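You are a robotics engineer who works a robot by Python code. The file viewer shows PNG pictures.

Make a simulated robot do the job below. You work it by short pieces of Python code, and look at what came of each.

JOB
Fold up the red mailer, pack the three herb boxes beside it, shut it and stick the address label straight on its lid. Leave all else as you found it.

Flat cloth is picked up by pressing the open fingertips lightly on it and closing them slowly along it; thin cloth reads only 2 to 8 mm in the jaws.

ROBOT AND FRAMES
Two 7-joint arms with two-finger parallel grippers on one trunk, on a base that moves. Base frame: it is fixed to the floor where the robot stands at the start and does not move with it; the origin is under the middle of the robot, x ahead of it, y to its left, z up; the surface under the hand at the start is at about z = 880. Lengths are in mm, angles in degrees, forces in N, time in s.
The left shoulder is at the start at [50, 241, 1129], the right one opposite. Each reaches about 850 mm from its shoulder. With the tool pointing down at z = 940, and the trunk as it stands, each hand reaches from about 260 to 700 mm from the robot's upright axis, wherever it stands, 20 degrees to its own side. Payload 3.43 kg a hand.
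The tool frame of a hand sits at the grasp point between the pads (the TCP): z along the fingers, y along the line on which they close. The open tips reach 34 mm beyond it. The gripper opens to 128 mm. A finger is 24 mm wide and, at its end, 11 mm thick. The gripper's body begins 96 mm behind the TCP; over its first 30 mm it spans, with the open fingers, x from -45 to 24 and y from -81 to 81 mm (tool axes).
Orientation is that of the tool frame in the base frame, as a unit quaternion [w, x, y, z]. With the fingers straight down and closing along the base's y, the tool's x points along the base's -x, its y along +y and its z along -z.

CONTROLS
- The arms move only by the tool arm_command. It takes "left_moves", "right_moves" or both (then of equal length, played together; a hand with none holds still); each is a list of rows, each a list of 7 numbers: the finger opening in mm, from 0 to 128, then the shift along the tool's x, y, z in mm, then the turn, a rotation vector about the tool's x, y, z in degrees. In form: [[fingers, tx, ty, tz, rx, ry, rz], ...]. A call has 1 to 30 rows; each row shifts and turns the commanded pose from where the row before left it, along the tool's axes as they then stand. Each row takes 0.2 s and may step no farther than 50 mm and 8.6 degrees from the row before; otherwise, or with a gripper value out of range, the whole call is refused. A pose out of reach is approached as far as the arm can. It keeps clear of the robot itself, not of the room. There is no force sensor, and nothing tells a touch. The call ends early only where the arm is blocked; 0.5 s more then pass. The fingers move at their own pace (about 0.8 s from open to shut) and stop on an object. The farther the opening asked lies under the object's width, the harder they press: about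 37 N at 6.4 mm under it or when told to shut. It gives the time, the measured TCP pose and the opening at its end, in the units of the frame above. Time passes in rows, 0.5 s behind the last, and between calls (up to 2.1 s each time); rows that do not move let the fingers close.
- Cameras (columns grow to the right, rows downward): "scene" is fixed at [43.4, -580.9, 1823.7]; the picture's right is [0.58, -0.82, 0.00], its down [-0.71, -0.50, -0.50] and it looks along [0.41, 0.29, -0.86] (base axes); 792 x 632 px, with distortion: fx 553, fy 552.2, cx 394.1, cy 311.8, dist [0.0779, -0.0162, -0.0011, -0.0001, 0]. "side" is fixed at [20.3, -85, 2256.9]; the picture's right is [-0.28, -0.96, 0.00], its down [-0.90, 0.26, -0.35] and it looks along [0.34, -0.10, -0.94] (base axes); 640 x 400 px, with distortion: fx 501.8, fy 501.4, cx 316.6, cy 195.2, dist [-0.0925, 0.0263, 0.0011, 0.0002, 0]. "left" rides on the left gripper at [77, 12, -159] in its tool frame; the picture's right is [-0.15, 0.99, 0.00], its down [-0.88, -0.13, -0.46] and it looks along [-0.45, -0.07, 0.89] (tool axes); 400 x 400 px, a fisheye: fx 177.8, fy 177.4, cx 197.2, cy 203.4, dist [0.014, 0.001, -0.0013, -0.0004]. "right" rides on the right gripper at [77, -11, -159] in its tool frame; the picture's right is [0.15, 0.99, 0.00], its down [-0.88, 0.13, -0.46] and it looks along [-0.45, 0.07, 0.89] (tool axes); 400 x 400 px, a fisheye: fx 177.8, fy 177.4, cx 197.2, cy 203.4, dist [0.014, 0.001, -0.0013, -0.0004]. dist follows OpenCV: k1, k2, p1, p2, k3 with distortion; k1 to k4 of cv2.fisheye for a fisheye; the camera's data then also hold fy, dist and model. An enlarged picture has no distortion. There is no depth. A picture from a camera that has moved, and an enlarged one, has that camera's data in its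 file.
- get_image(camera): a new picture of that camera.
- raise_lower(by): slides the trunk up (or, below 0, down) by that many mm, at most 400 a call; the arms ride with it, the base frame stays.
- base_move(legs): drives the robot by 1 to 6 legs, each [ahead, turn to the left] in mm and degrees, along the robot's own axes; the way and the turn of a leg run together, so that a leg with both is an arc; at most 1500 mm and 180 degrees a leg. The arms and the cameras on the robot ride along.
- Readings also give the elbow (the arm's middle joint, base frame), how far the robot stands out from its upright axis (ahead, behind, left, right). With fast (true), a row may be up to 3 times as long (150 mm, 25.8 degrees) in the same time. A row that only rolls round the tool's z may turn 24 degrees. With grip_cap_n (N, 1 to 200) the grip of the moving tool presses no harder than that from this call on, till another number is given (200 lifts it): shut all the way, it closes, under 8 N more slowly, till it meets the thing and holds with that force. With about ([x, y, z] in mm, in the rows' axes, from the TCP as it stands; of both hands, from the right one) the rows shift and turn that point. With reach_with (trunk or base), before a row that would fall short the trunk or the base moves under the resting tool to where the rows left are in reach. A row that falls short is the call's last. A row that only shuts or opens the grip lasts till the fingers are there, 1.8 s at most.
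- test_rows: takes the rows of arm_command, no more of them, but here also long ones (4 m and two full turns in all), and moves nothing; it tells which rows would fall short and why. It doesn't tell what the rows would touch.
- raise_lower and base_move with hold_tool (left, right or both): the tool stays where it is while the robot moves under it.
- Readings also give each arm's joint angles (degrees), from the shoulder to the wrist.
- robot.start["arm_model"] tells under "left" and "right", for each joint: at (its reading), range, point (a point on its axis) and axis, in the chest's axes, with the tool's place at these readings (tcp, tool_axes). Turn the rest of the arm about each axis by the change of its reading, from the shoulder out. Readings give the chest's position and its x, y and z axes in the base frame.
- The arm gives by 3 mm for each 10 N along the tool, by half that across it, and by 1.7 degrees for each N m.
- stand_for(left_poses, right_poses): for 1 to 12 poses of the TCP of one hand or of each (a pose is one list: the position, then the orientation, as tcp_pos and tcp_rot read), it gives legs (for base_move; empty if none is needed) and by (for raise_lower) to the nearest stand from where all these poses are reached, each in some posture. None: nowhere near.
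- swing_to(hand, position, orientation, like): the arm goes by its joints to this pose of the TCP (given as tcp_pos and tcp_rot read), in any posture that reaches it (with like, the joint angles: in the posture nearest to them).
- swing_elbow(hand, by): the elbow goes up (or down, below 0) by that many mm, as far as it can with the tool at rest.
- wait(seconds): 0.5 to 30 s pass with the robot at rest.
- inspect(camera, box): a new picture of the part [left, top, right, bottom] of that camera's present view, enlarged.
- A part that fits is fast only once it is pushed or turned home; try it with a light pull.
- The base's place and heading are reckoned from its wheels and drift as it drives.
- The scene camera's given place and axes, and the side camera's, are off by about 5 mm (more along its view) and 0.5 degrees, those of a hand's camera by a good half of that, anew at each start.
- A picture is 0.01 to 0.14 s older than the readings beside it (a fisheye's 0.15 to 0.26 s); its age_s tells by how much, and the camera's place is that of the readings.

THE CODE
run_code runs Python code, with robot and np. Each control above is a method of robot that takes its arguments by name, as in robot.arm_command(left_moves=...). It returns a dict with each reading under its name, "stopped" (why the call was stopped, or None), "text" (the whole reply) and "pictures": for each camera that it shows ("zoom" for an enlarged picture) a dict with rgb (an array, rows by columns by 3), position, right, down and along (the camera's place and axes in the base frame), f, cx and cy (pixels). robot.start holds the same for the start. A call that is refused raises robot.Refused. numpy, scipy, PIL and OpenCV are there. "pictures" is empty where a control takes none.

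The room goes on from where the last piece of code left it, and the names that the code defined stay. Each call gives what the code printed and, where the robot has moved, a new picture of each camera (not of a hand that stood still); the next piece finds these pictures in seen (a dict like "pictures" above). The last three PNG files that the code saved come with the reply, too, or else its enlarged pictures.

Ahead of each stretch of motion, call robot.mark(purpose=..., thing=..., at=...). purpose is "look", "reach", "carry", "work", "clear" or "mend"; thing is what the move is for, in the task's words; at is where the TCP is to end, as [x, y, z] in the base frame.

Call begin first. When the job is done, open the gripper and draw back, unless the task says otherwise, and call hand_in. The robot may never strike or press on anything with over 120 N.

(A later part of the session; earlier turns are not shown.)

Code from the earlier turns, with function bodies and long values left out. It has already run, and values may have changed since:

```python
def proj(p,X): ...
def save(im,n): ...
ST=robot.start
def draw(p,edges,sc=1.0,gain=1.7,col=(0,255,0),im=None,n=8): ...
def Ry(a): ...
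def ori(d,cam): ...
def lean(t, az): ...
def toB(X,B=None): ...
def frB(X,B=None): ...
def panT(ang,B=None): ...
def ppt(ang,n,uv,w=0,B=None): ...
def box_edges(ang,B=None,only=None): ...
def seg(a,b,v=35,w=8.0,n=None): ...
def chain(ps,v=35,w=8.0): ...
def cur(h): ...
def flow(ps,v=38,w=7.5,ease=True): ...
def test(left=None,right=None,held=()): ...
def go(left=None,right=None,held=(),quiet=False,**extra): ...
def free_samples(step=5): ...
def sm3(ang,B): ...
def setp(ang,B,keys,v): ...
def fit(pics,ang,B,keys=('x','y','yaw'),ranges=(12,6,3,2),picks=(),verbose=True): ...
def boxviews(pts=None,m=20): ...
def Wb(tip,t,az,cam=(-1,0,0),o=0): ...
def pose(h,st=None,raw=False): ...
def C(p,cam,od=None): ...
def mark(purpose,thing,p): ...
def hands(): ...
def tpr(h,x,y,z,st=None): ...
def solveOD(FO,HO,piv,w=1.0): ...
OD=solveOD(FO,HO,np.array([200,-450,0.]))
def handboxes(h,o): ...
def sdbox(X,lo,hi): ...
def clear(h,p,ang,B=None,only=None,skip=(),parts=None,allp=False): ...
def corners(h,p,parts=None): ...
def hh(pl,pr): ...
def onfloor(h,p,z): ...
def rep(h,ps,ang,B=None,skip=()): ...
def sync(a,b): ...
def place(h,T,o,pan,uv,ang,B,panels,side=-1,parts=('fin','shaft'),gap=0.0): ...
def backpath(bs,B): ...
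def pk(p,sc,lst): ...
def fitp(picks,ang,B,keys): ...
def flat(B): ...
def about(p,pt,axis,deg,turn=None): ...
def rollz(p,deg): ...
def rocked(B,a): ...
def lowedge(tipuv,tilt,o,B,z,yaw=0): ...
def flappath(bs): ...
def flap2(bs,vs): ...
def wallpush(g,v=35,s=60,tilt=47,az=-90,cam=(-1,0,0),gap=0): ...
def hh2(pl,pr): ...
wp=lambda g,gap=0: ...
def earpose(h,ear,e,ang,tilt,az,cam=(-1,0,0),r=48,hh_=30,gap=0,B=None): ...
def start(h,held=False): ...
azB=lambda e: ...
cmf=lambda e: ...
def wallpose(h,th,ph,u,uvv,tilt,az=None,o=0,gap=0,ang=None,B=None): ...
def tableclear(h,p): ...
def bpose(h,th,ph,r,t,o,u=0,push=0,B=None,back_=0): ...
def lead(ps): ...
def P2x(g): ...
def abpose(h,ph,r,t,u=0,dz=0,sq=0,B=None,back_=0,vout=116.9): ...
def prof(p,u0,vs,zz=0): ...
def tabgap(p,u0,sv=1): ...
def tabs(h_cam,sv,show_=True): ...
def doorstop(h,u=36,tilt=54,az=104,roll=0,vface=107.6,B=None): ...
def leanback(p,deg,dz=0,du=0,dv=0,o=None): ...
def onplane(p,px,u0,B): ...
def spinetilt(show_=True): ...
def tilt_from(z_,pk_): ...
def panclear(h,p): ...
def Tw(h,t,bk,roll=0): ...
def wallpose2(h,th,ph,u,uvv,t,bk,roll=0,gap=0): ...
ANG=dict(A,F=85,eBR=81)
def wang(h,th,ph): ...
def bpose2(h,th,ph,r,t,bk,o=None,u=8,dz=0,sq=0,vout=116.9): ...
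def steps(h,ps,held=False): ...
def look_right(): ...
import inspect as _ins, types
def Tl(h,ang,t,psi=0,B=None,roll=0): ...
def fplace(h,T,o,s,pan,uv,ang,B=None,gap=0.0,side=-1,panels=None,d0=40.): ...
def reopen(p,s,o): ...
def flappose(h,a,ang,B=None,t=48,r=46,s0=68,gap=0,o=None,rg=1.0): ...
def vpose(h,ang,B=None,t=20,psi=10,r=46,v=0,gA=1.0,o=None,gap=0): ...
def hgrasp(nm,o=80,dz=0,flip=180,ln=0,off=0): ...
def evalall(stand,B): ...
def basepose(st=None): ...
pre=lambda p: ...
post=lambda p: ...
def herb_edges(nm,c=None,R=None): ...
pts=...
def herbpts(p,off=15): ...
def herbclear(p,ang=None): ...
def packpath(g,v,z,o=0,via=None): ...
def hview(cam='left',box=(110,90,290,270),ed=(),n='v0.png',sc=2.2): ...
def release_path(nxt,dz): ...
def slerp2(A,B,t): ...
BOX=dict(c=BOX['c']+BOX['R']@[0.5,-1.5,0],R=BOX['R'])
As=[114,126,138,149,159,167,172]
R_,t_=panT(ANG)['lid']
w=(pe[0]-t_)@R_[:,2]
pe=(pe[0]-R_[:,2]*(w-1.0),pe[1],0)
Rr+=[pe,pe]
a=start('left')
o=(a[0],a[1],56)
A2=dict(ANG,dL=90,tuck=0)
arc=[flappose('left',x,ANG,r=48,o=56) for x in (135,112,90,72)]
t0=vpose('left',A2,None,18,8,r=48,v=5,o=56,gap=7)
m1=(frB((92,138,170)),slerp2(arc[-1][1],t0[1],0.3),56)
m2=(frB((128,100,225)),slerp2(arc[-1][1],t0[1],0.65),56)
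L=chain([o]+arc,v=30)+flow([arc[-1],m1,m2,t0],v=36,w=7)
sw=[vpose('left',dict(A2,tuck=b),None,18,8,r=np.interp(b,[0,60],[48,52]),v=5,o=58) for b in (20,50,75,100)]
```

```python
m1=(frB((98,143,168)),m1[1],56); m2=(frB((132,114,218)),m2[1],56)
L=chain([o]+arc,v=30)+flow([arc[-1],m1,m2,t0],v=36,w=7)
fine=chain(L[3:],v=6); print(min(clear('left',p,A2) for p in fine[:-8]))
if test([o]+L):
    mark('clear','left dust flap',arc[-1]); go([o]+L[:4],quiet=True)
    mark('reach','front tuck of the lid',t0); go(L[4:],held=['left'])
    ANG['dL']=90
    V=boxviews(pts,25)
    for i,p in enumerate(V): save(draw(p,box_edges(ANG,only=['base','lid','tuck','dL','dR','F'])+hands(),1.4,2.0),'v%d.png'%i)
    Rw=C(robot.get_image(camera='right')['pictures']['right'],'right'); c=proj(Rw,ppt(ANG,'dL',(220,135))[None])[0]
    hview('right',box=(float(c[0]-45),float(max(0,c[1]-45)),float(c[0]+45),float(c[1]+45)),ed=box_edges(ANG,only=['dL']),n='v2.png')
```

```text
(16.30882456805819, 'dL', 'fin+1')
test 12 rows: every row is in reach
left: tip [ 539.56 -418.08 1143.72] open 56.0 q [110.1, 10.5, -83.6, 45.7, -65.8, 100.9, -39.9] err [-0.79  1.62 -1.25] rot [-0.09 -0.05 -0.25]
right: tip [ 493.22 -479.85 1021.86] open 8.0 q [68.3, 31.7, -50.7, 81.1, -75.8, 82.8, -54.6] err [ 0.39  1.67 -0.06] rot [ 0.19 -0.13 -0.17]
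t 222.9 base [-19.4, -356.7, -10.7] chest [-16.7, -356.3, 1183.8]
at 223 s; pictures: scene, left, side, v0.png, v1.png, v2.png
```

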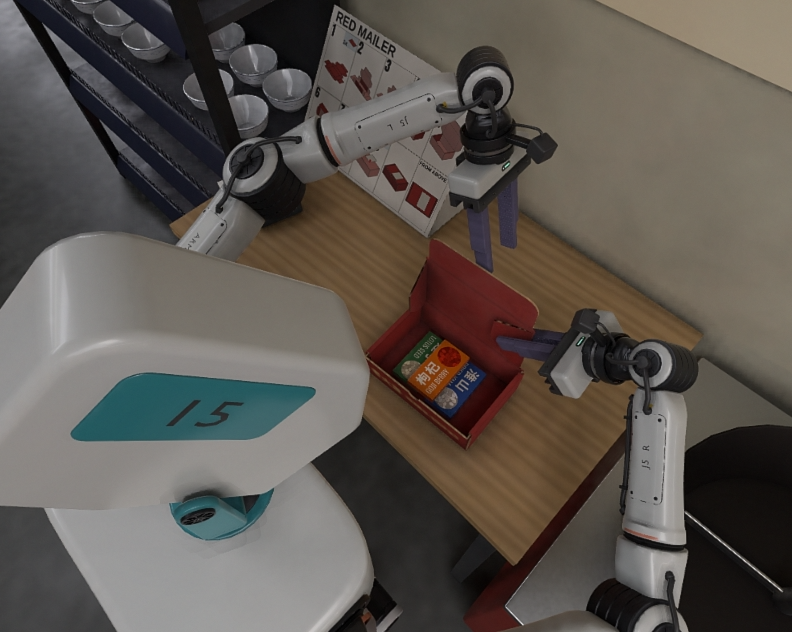

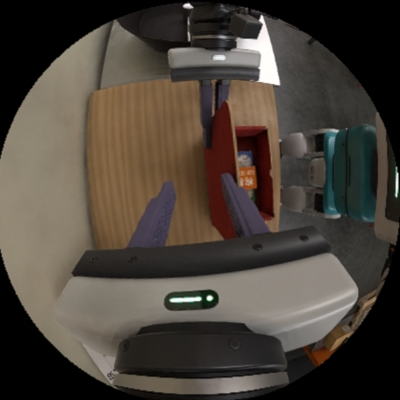

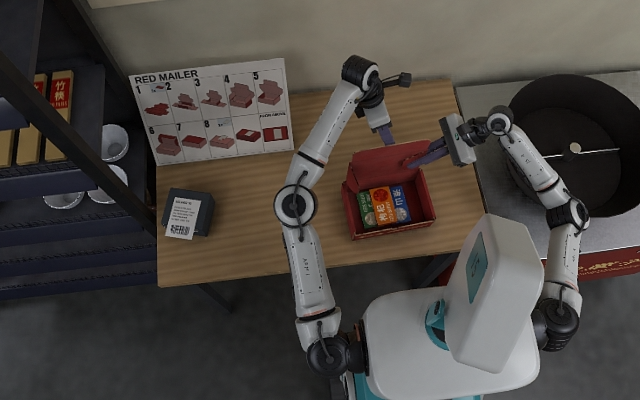

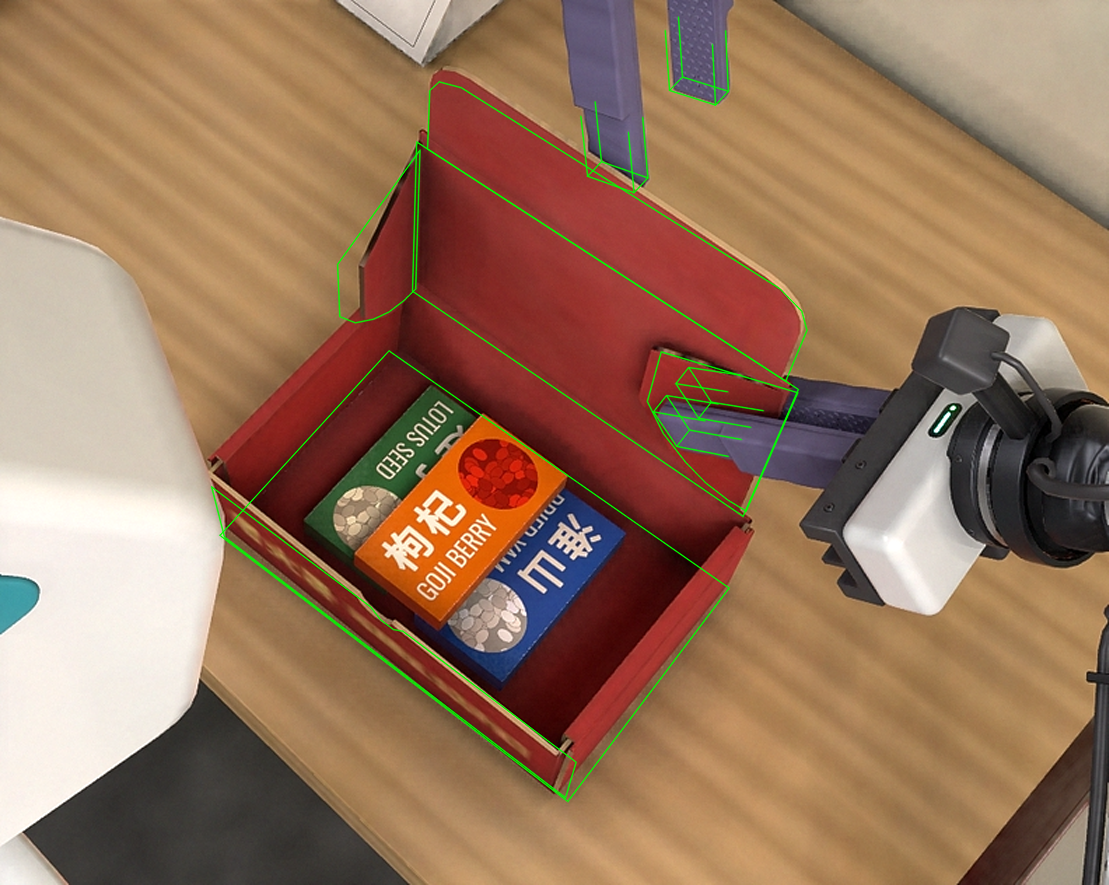

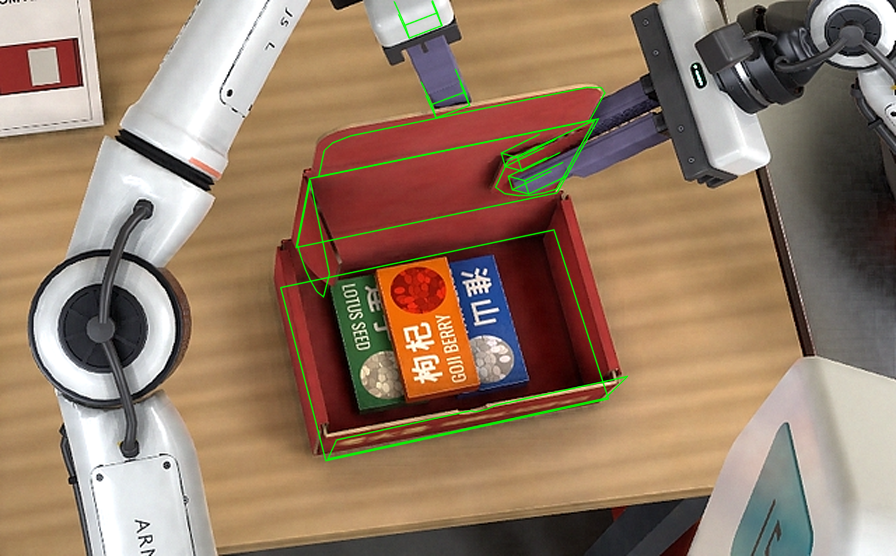

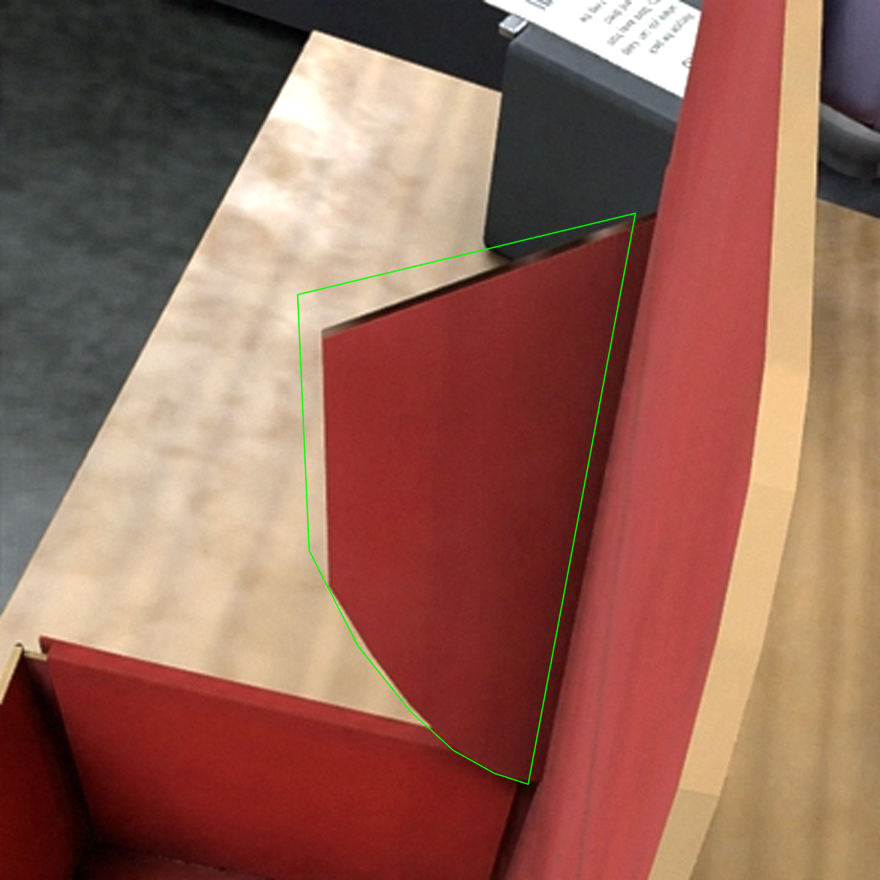

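```python
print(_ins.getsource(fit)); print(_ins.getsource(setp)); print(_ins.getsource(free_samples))
A3,B3=fit(V,dict(ANG,dL=100),BOX,keys=('x','y','yaw','lid','dL'))
for i,p in enumerate(V): save(draw(p,box_edges(A3,B3,only=['base','lid','tuck','dL','dR','F','sL','sR']),1.4,2.0),'v%d.png'%i)
```

```text
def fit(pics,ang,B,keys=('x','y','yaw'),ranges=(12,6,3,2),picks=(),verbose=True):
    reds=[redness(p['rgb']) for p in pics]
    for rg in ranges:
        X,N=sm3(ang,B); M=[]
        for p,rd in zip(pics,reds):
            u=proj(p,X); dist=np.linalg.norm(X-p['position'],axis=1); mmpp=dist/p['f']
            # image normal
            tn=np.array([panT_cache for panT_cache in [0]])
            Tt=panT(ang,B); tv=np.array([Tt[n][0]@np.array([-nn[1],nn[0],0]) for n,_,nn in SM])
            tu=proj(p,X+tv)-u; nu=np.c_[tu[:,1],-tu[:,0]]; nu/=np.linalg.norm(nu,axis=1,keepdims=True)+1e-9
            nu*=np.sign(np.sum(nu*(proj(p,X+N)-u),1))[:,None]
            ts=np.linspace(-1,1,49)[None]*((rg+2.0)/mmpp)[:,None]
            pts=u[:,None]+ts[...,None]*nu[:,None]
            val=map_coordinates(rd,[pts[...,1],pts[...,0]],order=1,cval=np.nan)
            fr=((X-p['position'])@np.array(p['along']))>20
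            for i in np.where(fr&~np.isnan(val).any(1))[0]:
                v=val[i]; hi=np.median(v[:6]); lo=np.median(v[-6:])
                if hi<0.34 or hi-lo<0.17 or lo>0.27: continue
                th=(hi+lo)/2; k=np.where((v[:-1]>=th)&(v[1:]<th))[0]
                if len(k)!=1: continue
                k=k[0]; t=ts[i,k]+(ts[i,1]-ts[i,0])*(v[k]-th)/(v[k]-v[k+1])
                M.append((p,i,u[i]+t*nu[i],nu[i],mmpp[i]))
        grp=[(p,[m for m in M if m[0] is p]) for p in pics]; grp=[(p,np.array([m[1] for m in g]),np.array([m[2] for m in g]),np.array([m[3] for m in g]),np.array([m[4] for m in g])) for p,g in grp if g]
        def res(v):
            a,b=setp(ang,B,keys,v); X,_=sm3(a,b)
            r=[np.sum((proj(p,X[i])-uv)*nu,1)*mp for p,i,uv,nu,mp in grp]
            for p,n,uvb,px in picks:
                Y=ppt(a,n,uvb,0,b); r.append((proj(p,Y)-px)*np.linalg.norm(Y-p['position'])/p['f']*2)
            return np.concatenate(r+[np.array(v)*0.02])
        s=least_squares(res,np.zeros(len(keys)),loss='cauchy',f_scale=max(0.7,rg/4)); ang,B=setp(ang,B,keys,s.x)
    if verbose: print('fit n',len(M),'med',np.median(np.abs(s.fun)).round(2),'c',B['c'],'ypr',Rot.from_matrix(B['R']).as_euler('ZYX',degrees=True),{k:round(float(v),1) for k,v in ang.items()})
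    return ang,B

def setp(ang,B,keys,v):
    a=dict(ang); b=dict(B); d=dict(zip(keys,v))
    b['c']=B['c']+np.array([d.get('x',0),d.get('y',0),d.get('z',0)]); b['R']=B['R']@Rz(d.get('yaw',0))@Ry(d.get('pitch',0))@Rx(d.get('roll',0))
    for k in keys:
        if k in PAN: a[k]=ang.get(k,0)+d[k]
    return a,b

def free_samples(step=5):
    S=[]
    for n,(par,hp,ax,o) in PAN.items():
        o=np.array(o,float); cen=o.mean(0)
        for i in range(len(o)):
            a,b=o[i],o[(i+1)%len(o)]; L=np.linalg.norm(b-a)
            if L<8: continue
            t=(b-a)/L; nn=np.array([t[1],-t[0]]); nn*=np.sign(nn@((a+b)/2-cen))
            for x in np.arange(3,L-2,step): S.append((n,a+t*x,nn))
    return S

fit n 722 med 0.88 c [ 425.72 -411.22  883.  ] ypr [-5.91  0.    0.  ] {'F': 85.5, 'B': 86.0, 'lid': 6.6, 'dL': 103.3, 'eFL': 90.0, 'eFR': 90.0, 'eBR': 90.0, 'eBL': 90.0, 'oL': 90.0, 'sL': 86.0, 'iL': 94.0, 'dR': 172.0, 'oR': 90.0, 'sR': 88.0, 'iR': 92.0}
at 223 s; pictures: v0.png, v1.png
```

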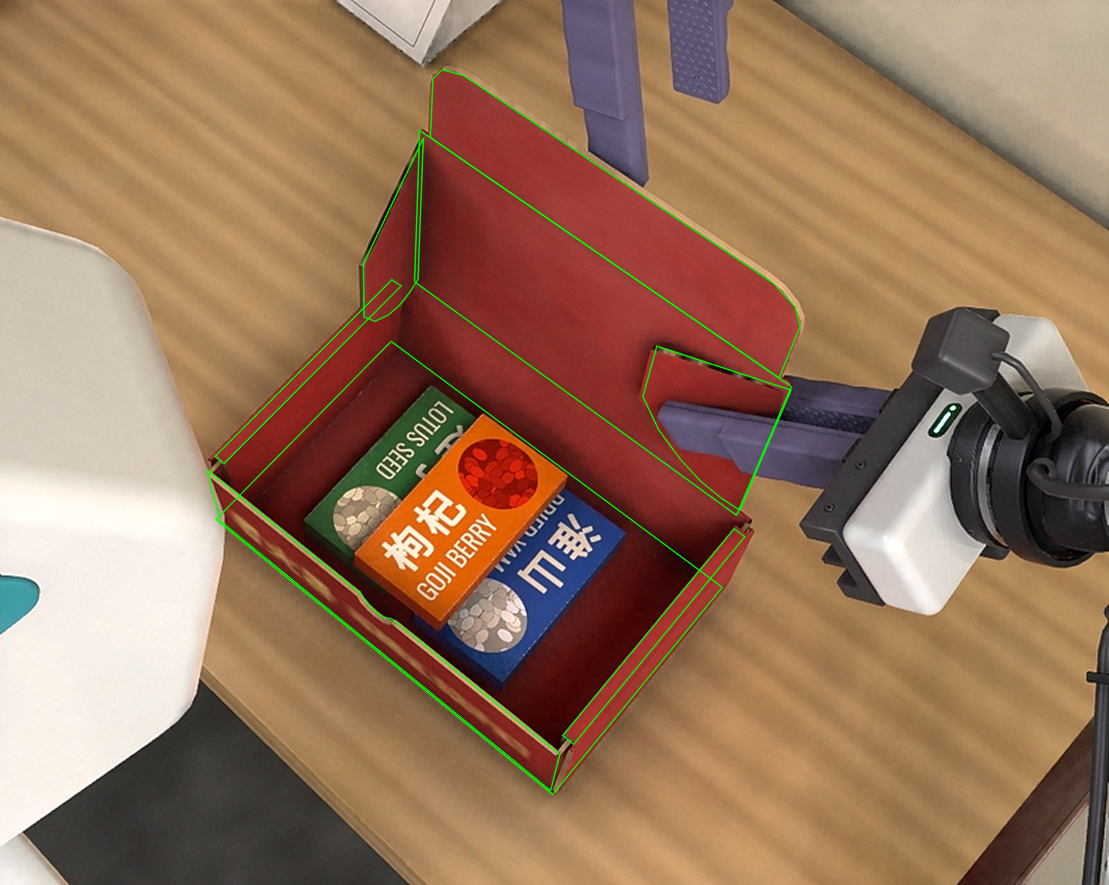

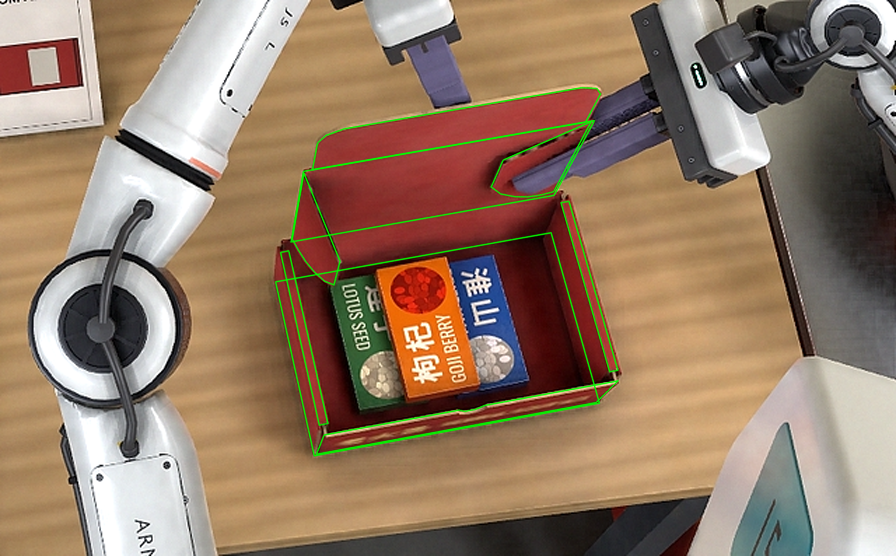

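```python
ANG,BOX=A3,B3; ANG['tuck']=0
bs=[4,16,29,42,55,67,79,90,99]
L=[vpose('left',dict(ANG,tuck=b,lid=np.interp(b,[0,50],[6.6,8.5])),None,18,8+np.interp(b,[0,50],[0,2]),r=np.interp(b,[0,60],[48,52]),v=3,o=np.interp(b,[0,70,100],[56,58,58])) for b in bs]
A=dict(ANG,tuck=99,lid=8.5); print(clear('left',L[-1],A,allp=True)[:3], steps('left',L))
if test(L):
    mark('work','front tuck of the lid',L[-1]); go(L)
    V=boxviews(pts,25)
    for i,p in enumerate(V): save(draw(p,box_edges(A,only=['base','lid','tuck','dL','dR','F'])+hands(),1.4,2.0),'v%d.png'%i)
    hview('left',box=(130,110,280,260),ed=box_edges(A,only=['lid','tuck']),n='v2.png')
```

```text
[(0.07118837935386058, 'tuck', 'fin+1'), (8.382651576198452, 'lid', 'fin-1'), (43.22886624352493, 'dR', 'fin-1')] (np.float64(13.5), np.float64(2.0))
test 9 rows: every row is in reach
left: tip [ 476.38 -414.03 1091.65] open 58.0 q [106.9, 22.3, -85.6, 74.9, -63.9, 91.1, -27.5] err [ 0.13 -0.6   2.11] rot [-0.05 -0.01 -0.18]
right: tip [ 492.88 -481.35 1020.79] open 8.2 q [68.2, 31.7, -50.5, 81.1, -75.6, 82.8, -55.1] err [ 0.05  0.17 -1.13] rot [-0.08  0.14 -0.55]
t 225.7 base [-19.4, -356.7, -10.7] chest [-17.0, -355.9, 1182.5]
at 226 s; pictures: scene, left, side, v0.png, v1.png, v2.png
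```

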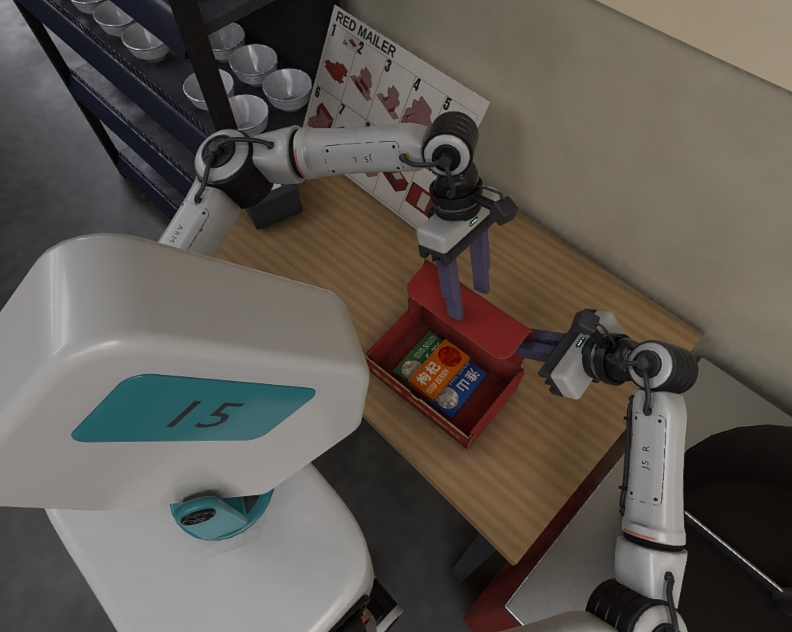

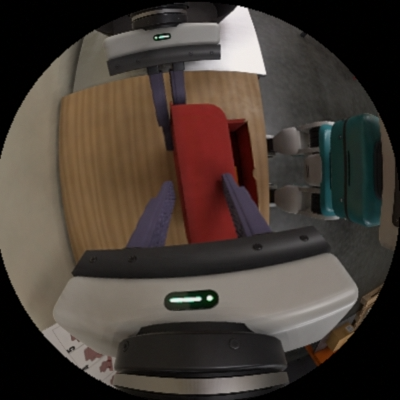

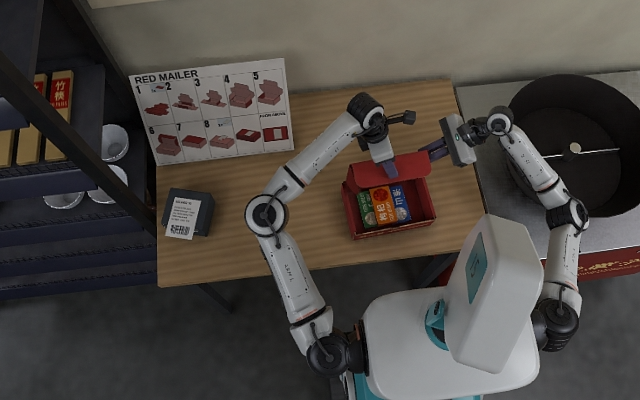

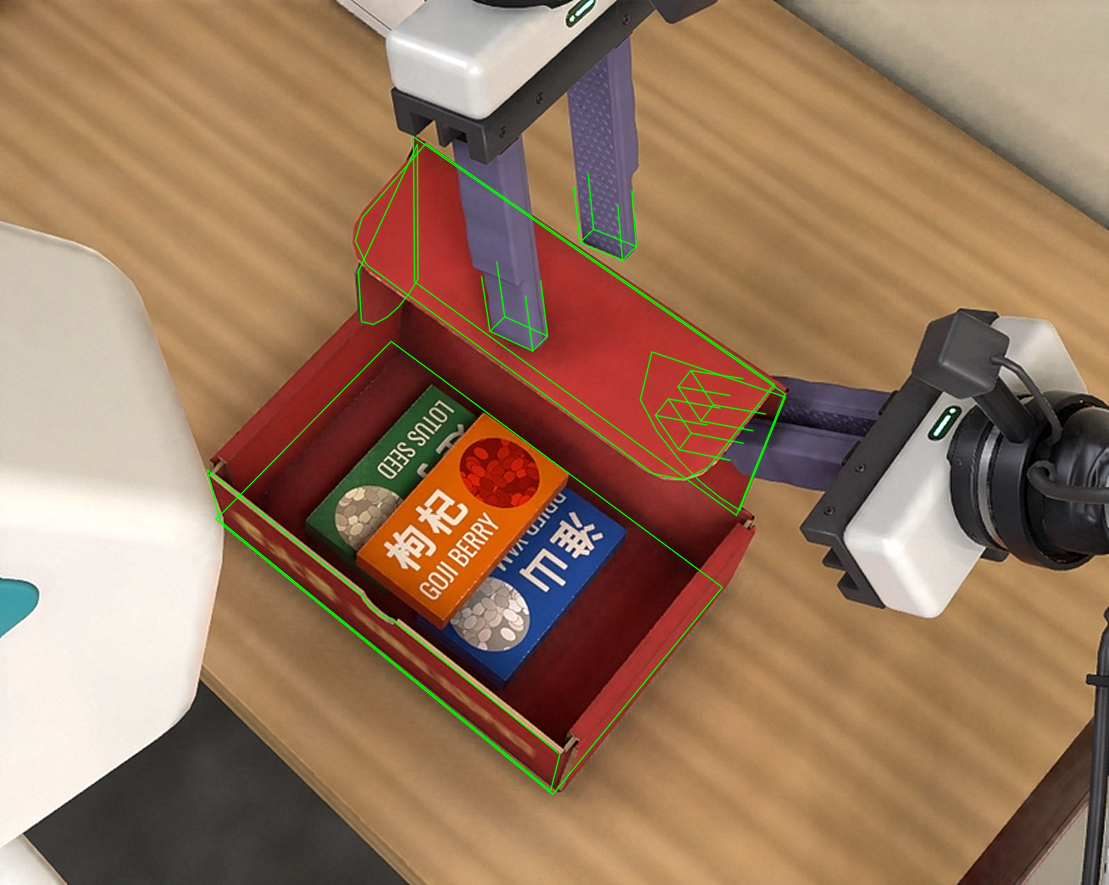

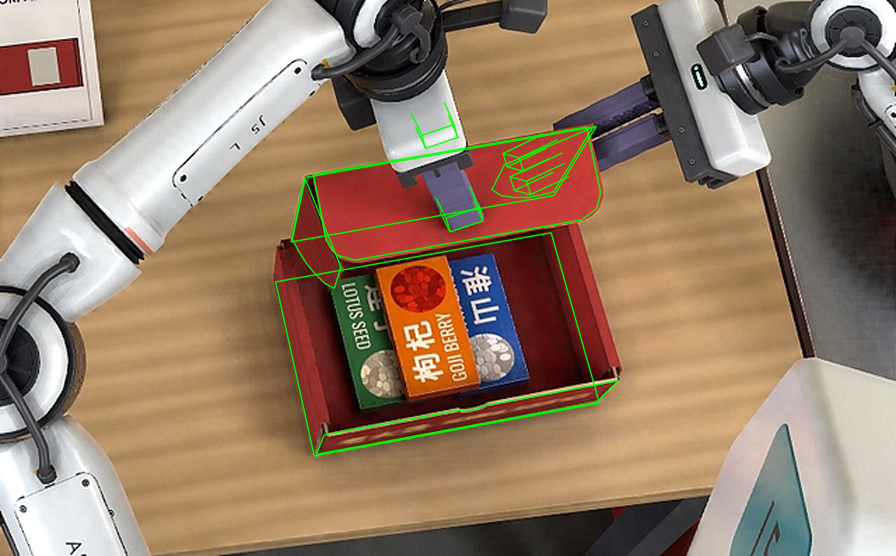

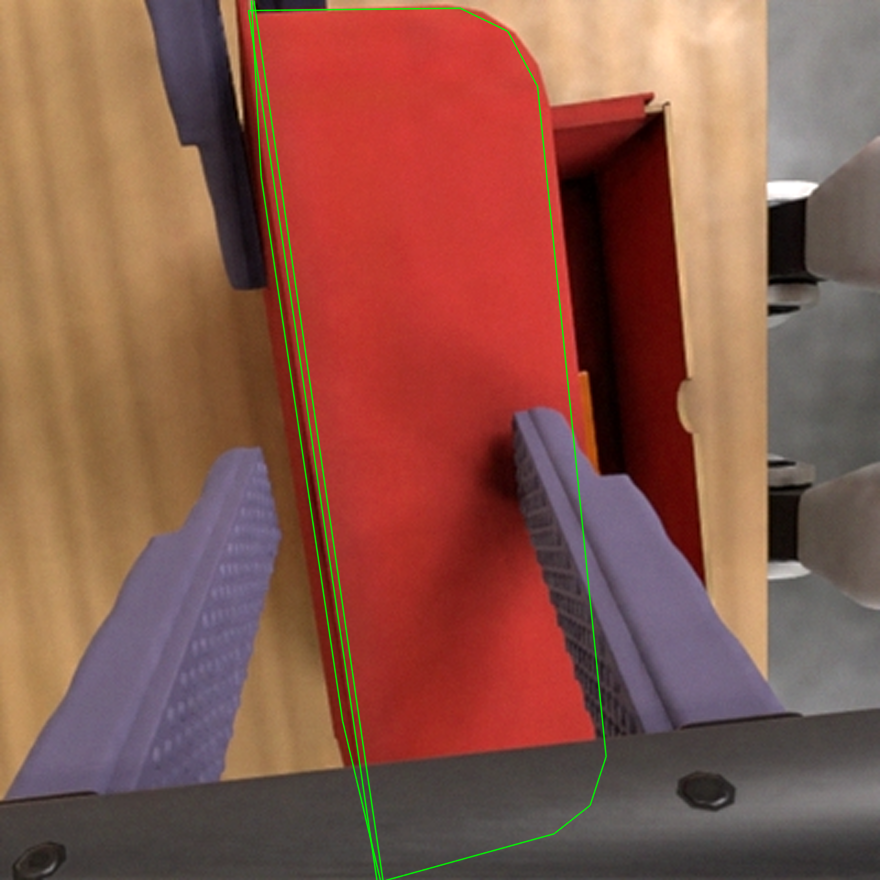

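```python
ANG,BOX=fit(V,dict(ANG,tuck=98,lid=8.5),BOX,keys=('x','y','yaw','lid'),ranges=(5,3,2))
def dstop(t=45,bk=22,o=44,v=8,z=33,gap=0.5,ang=None,B=None):
    B=B or BOX; ang=ang or ANG; T=B['R']@Ry(bk)@ori(lean(t,-90),(1,0,0)); u=110.
    for _ in range(30):
        c=clear('right',(frB((u,v,z),B),T,o),ang,B,only=['B'],parts=('fin',))[0]-gap
        if abs(c)<0.1: break
        u-=c*0.9
    return (frB((u,v,z),B),T,o)
A=dict(ANG,dR=100)
b=ST['chest position']; Sh=OD['R']@(np.array(b)+np.array(ST['chest axes']).T@[50,-241,0])+OD['t']
for t in (38,45,52):
    for bk in (16,22,28):
        p=dstop(t,bk); print(t,bk,toB(p[0]).round(),'%.0f %s %s'%clear('right',p,A,parts=('shaft','body','bump','flange','wrist','cam')),tableclear('right',p),hh2(cur('left'),p),np.linalg.norm(p[0]-270*p[1][:,2]-Sh).round())
```

```text
fit n 722 med 0.7 c [ 426.94 -411.97  883.  ] ypr [-5.3  0.   0. ] {'F': 85.5, 'B': 86.0, 'lid': 8.4, 'dL': 103.3, 'eFL': 90.0, 'eFR': 90.0, 'eBR': 90.0, 'eBL': 90.0, 'oL': 90.0, 'sL': 86.0, 'iL': 94.0, 'dR': 172.0, 'oR': 90.0, 'sR': 88.0, 'iR': 92.0, 'tuck': 98.0}
38 16 [94.  8. 33.] -4 lid bump 13 (34, 'fin-1', 'body') 581.0
38 22 [96.  8. 33.] 8 lid bump 12 (49, 'fin-1', 'body') 604.0
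38 28 [97.  8. 33.] 12 B shaft+1 12 (65, 'fin-1', 'body') 626.0
45 16 [95.  8. 33.] -6 dR bump 10 (46, 'fin-1', 'body') 576.0
45 22 [96.  8. 33.] 3 lid bump 9 (57, 'fin-1', 'body') 597.0
45 28 [98.  8. 33.] 11 B shaft+1 9 (71, 'fin-1', 'body') 618.0
52 16 [95.  8. 33.] -6 dR bump 7 (61, 'fin-1', 'body') 572.0
52 22 [98.  8. 33.] 3 lid bump 7 (70, 'fin-1', 'body') 592.0
52 28 [99.  8. 33.] 9 B shaft+1 7 (81, 'fin-1', 'body') 610.0
at 226 s; pictures: none, as the robot has not moved
```

```python
a=start('right')
As=[166,158,149,139,128,116,103,90]
rel=[flappose('right',x,ANG,r=47,rg=0.8) for x in As]
e=a[0]-flappose('right',172,ANG,r=47,rg=0)[0]; print('offset',e)
os=[p[2] for p in rel]; os=[max(os[1],14)]+os[2:]+[os[-1]+4]
for i in range(1,len(os)): os[i]=max(os[i],os[i-1]+3.2)
rel=[(p[0],p[1],o) for p,o in zip(rel,os)]; print(np.round(os,1),[np.round(toB(p[0])).tolist() for p in rel])
ds=dstop(45,18,gap=12); s0=rel[-1]
m1=(frB((72,-146,132)),slerp2(s0[1],ds[1],0.2),50); m2=(frB((112,-148,105)),slerp2(s0[1],ds[1],0.62),46); m3=(frB((122,-70,58)),slerp2(s0[1],ds[1],0.9),44)
Rr=flow([s0,m1,m2,m3,ds],v=38,w=7.8)
A=dict(ANG,dR=100); rep('right',Rr,A); print([hh2(cur('left'),p)[0] for p in Rr],[tableclear('right',p) for p in Rr],[round(np.linalg.norm(p[0]-270*p[1][:,2]-Sh)) for p in Rr])
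test(None,rel+Rr)
```

```text
offset [ 0.96 -3.21 -0.19]
[22.5 28.8 34.4 40.  43.2 46.4 49.6 52.8] [[69.0, -62.0, 138.0], [65.0, -65.0, 138.0], [62.0, -70.0, 138.0], [59.0, -76.0, 138.0], [56.0, -85.0, 138.0], [55.0, -94.0, 137.0], [54.0, -104.0, 137.0], [55.0, -114.0, 137.0]]
right 13:lid/fin+1 21:dR/fin-1 27:dR/fin-1 28:dR/fin-1 26:dR/fin-1 22:dR/fin-1 19:lid/fin-1 22:lid/fin-1 26:lid/fin-1 27:dR/fin-1 22:dR/fin-1 26:lid/fin-1 30:lid/fin-1 29:B/fin+1 24:B/fin+1 18:B/fin+1 7:dR/bump
[123, 132, 138, 140, 137, 135, 134, 134, 136, 140, 139, 131, 120, 108, 86, 68, 57] [130, 127, 123, 118, 113, 107, 101, 94, 87, 80, 69, 57, 43, 32, 23, 16, 9] [477, 485, 495, 504, 514, 526, 539, 553, 566, 577, 586, 593, 597, 599, 598, 596, 595]
test 25 rows: every row is in reach
at 226 s; pictures: scene, side
```

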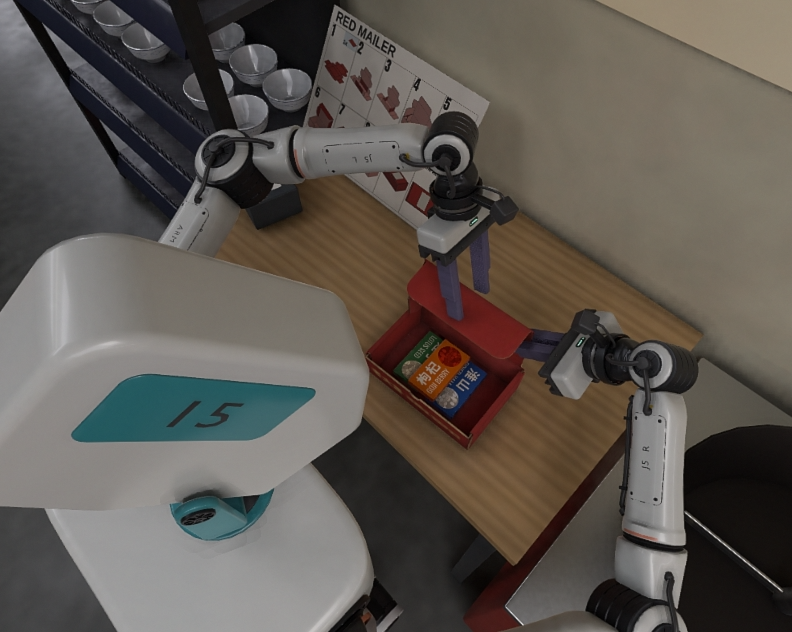

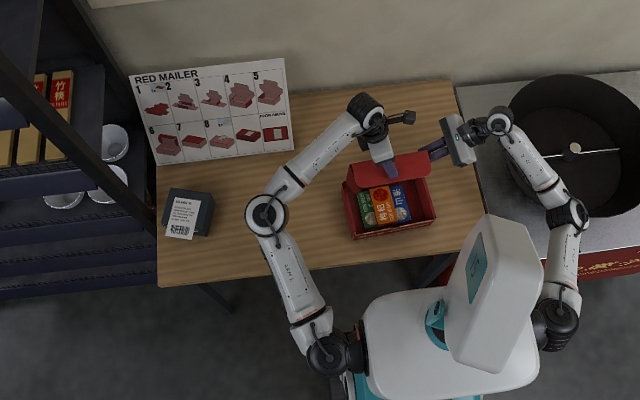

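```python
rel0=(a[0]+BOX['R']@[-1,0,0],a[1],15)
mark('clear','right dust flap',rel[-1]); go(None,[rel0]+rel)
ANG['dR']=100
V=boxviews(pts,25); A3,B3=fit(V,ANG,BOX,keys=('x','y','yaw','lid','dR'),ranges=(8,5,3,2))
for i,p in enumerate(V): save(draw(p,box_edges(A3,B3,only=['base','lid','tuck','dL','dR','F'])+hands(),1.4,2.0),'v%d.png'%i)
hview('right',box=(100,70,290,260),ed=box_edges(A3,B3,only=['lid','tuck','dR']),n='v2.png');
```

```text
left: tip [ 476.08 -413.93 1091.75] open 58.1 q [106.8, 22.3, -85.6, 74.9, -63.7, 91.1, -27.5] err [-0.17 -0.5   2.21] rot [-0.05 -0.01 -0.18]
right: tip [ 470.45 -532.29 1021.36] open 52.8 q [64.7, 40.7, -47.3, 87.2, -73.1, 83.3, -56.6] err [-0.4  -1.51  0.93] rot [-0.01 -0.   -0.15]
t 228.5 base [-19.4, -356.7, -10.7] chest [-17.2, -355.8, 1182.5]
fit n 758 med 0.68 c [ 426.89 -412.25  883.  ] ypr [-5.53  0.    0.  ] {'F': 85.5, 'B': 86.0, 'lid': 8.8, 'dL': 103.3, 'eFL': 90.0, 'eFR': 90.0, 'eBR': 90.0, 'eBL': 90.0, 'oL': 90.0, 'sL': 86.0, 'iL': 94.0, 'dR': 101.6, 'oR': 90.0, 'sR': 88.0, 'iR': 92.0, 'tuck': 98.0}
at 229 s; pictures: scene, right, side, v0.png, v1.png, v2.png
```

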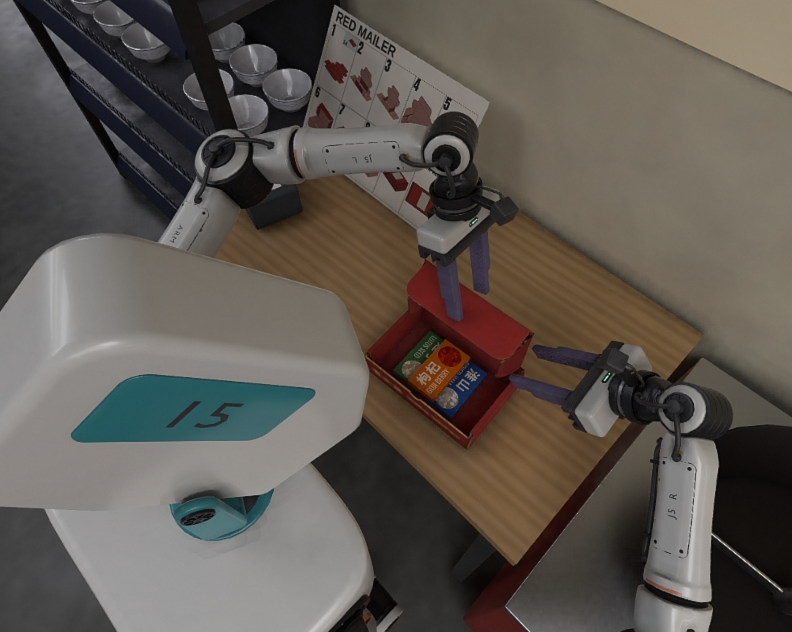

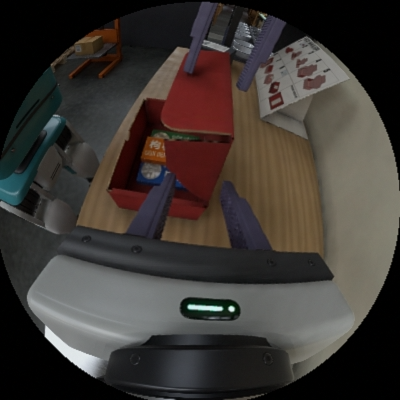

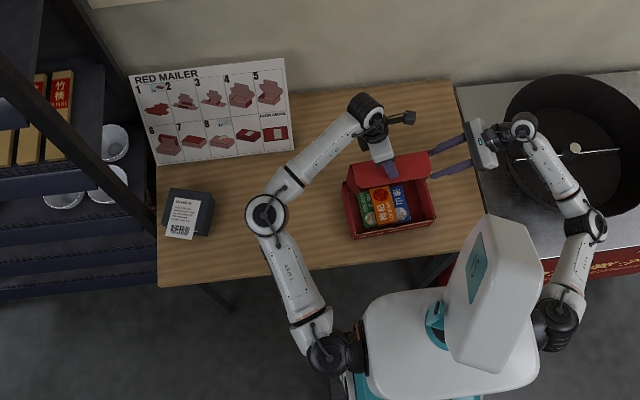

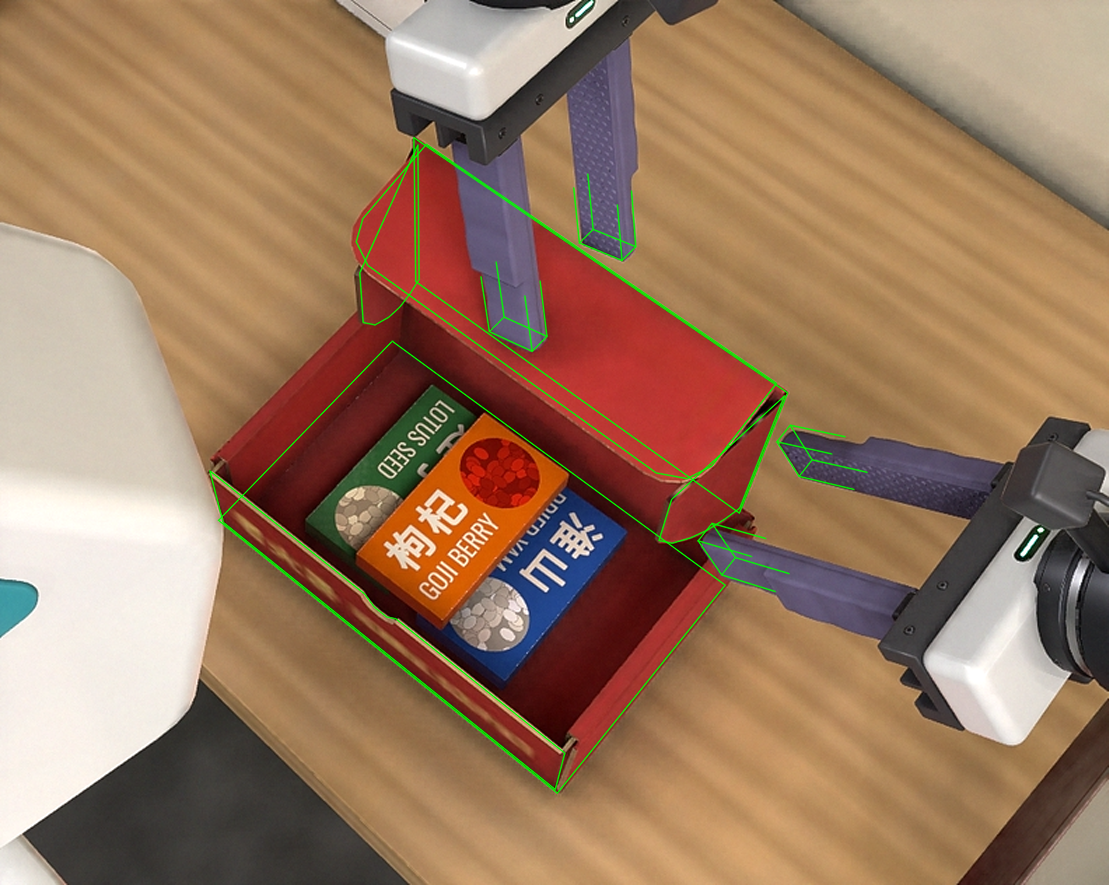

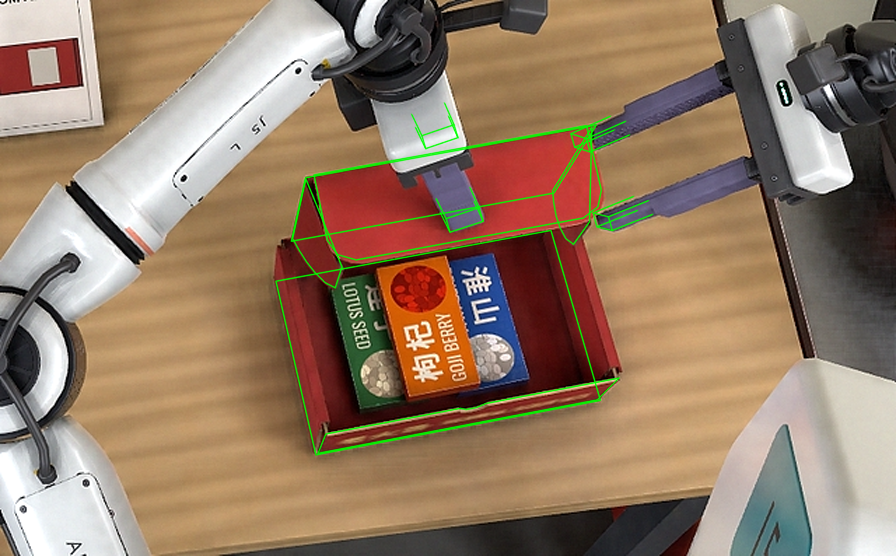

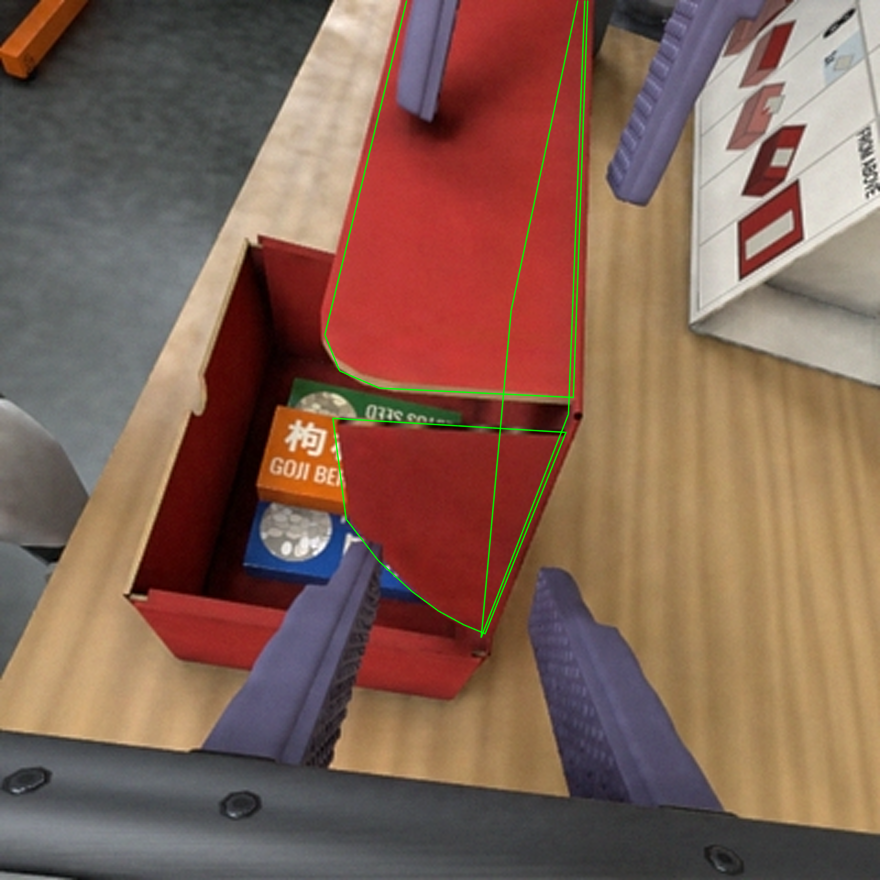

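```python
ANG,BOX=A3,B3
def cpose(lid,beta,psi,t,rc=46.8,v=3,gA=3,B=None,ang=None):
    A=dict(ang or ANG,lid=lid,tuck=beta)
    return vpose('left',A,B,t,psi,r=rc+5.5*np.cos(np.radians(psi+beta-90)),v=v,gA=gA),A
p0,_=cpose(8.8,98,10,18); print('now',toB(cur('left')[0]),toB(p0[0]),p0[2], 'Bfinger',toB(cur('left')[0]+cur('left')[1][:,1]*29),toB(p0[0]+p0[1][:,1]*p0[2]/2))
lids=[12,17,23,30,37,44,51,56,59]
CP=[cpose(l,np.interp(l,[9,40],[99.5,102]),np.interp(l,[8.8,69],[10,46]),np.interp(l,[8.8,69],[18,8]),gA=np.interp(l,[9,25],[8,4])) for l in lids]
Lc=[p for p,_ in CP]
os=[p[2] for p in Lc]; print(np.round(os,1)); rep('left',Lc,[A for _,A in CP],skip=('tuck',))
```

```text
now [ 49.13   3.06 208.75] [ 46.91   3.   207.47] 52.47234480399685 Bfinger [ 20.27   3.17 211.58] [ 20.78   3.   209.85]
[57.2 56.8 56.4 57.2 59.1 61.8 64.7 67.  69. ]
left 7:lid/fin-1 6:lid/fin-1 5:lid/fin-1 4:lid/fin-1 4:lid/fin-1 4:lid/fin-1 4:lid/fin-1 4:lid/fin-1 4:lid/fin-1
at 229 s; pictures: none, as the robot has not moved
```

```python
Lc=[reopen(p,1,o) for p,o in zip(Lc,[58,58,58,58,62,62,66,70,70])]
ds12=dstop(45,18,gap=12); ds=dstop(45,18,gap=0.8); s0=start('right',True)
m1=(frB((72,-146,132)),slerp2(s0[1],ds[1],0.2),52.8); m2=(frB((112,-148,105)),slerp2(s0[1],ds[1],0.62),44); m3=(frB((122,-70,58)),slerp2(s0[1],ds[1],0.9),44)
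Rr=flow([s0,m1,m2,m3,ds12],v=38,w=7.8); Rr=[(p[0],p[1],52.8 if i<3 else 44) for i,p in enumerate(Rr)]
R2=seg(ds12,ds,n=3)
print([ '%.0f %s %s'%clear('right',p,A) for p,(_,A) in zip(R2,CP)], min(hh2(p,q) for p,q in zip(Lc,R2+[ds]*9)))
if test(None,Rr,held=['right']):
    mark('reach','back wall of the mailer',ds); go(None,Rr,held=['right'])
    if test(Lc,R2,held=['left']):
        mark('work','lid of the mailer',Lc[-1]); go(Lc,R2,held=['left'])
        A=CP[-1][1]
        V=boxviews(pts,25)
        for i,p in enumerate(V): save(draw(p,box_edges(A,only=['base','lid','tuck','F'])+hands(),1.4,2.0),'v%d.png'%i)
        hview('left',box=(130,90,300,260),ed=box_edges(A,only=['lid','tuck','F']),n='v2.png')
```

```text
['6 dR bump', '4 B fin+1', '1 B fin+1'] (57, 'fin-1', 'body')
test 17 rows: every row is in reach
left: tip [ 476.08 -414.03 1091.55] open 58.3 q [106.8, 22.3, -85.6, 74.9, -63.8, 91.1, -27.5] err [-0.17 -0.6   2.01] rot [-0.05 -0.01 -0.18]
right: tip [ 534.6  -414.94  915.62] open 43.7 q [74.1, 5.8, -63.5, 34.4, -71.3, 88.5, 26.5] err [ 0.12 -0.31 -0.38] rot [ 0.09 -0.07  0.03]
t 232.4 base [-19.4, -356.7, -10.7] chest [-17.2, -355.9, 1182.5]
test 9 rows: every row is in reach
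left: tip [ 401.92 -408.98 1004.11] open 70.0 q [110.3, 25.9, -95.5, 115.5, -87.6, 76.8, 4.3] err [ 0.67 -2.23 -0.21] rot [-0.24 -0.12 -0.05]
right: tip [ 522.31 -414.57  916.57] open 43.7 q [72.2, 9.5, -63.5, 42.8, -71.3, 86.9, 30.4] err [-0.56 -1.07  0.57] rot [ 0.19 -0.08  0.01]
t 234.7 base [-19.4, -356.7, -10.7] chest [-17.1, -355.7, 1181.5]
at 235 s; pictures: scene, right, left, side, v0.png, v1.png, v2.png
```

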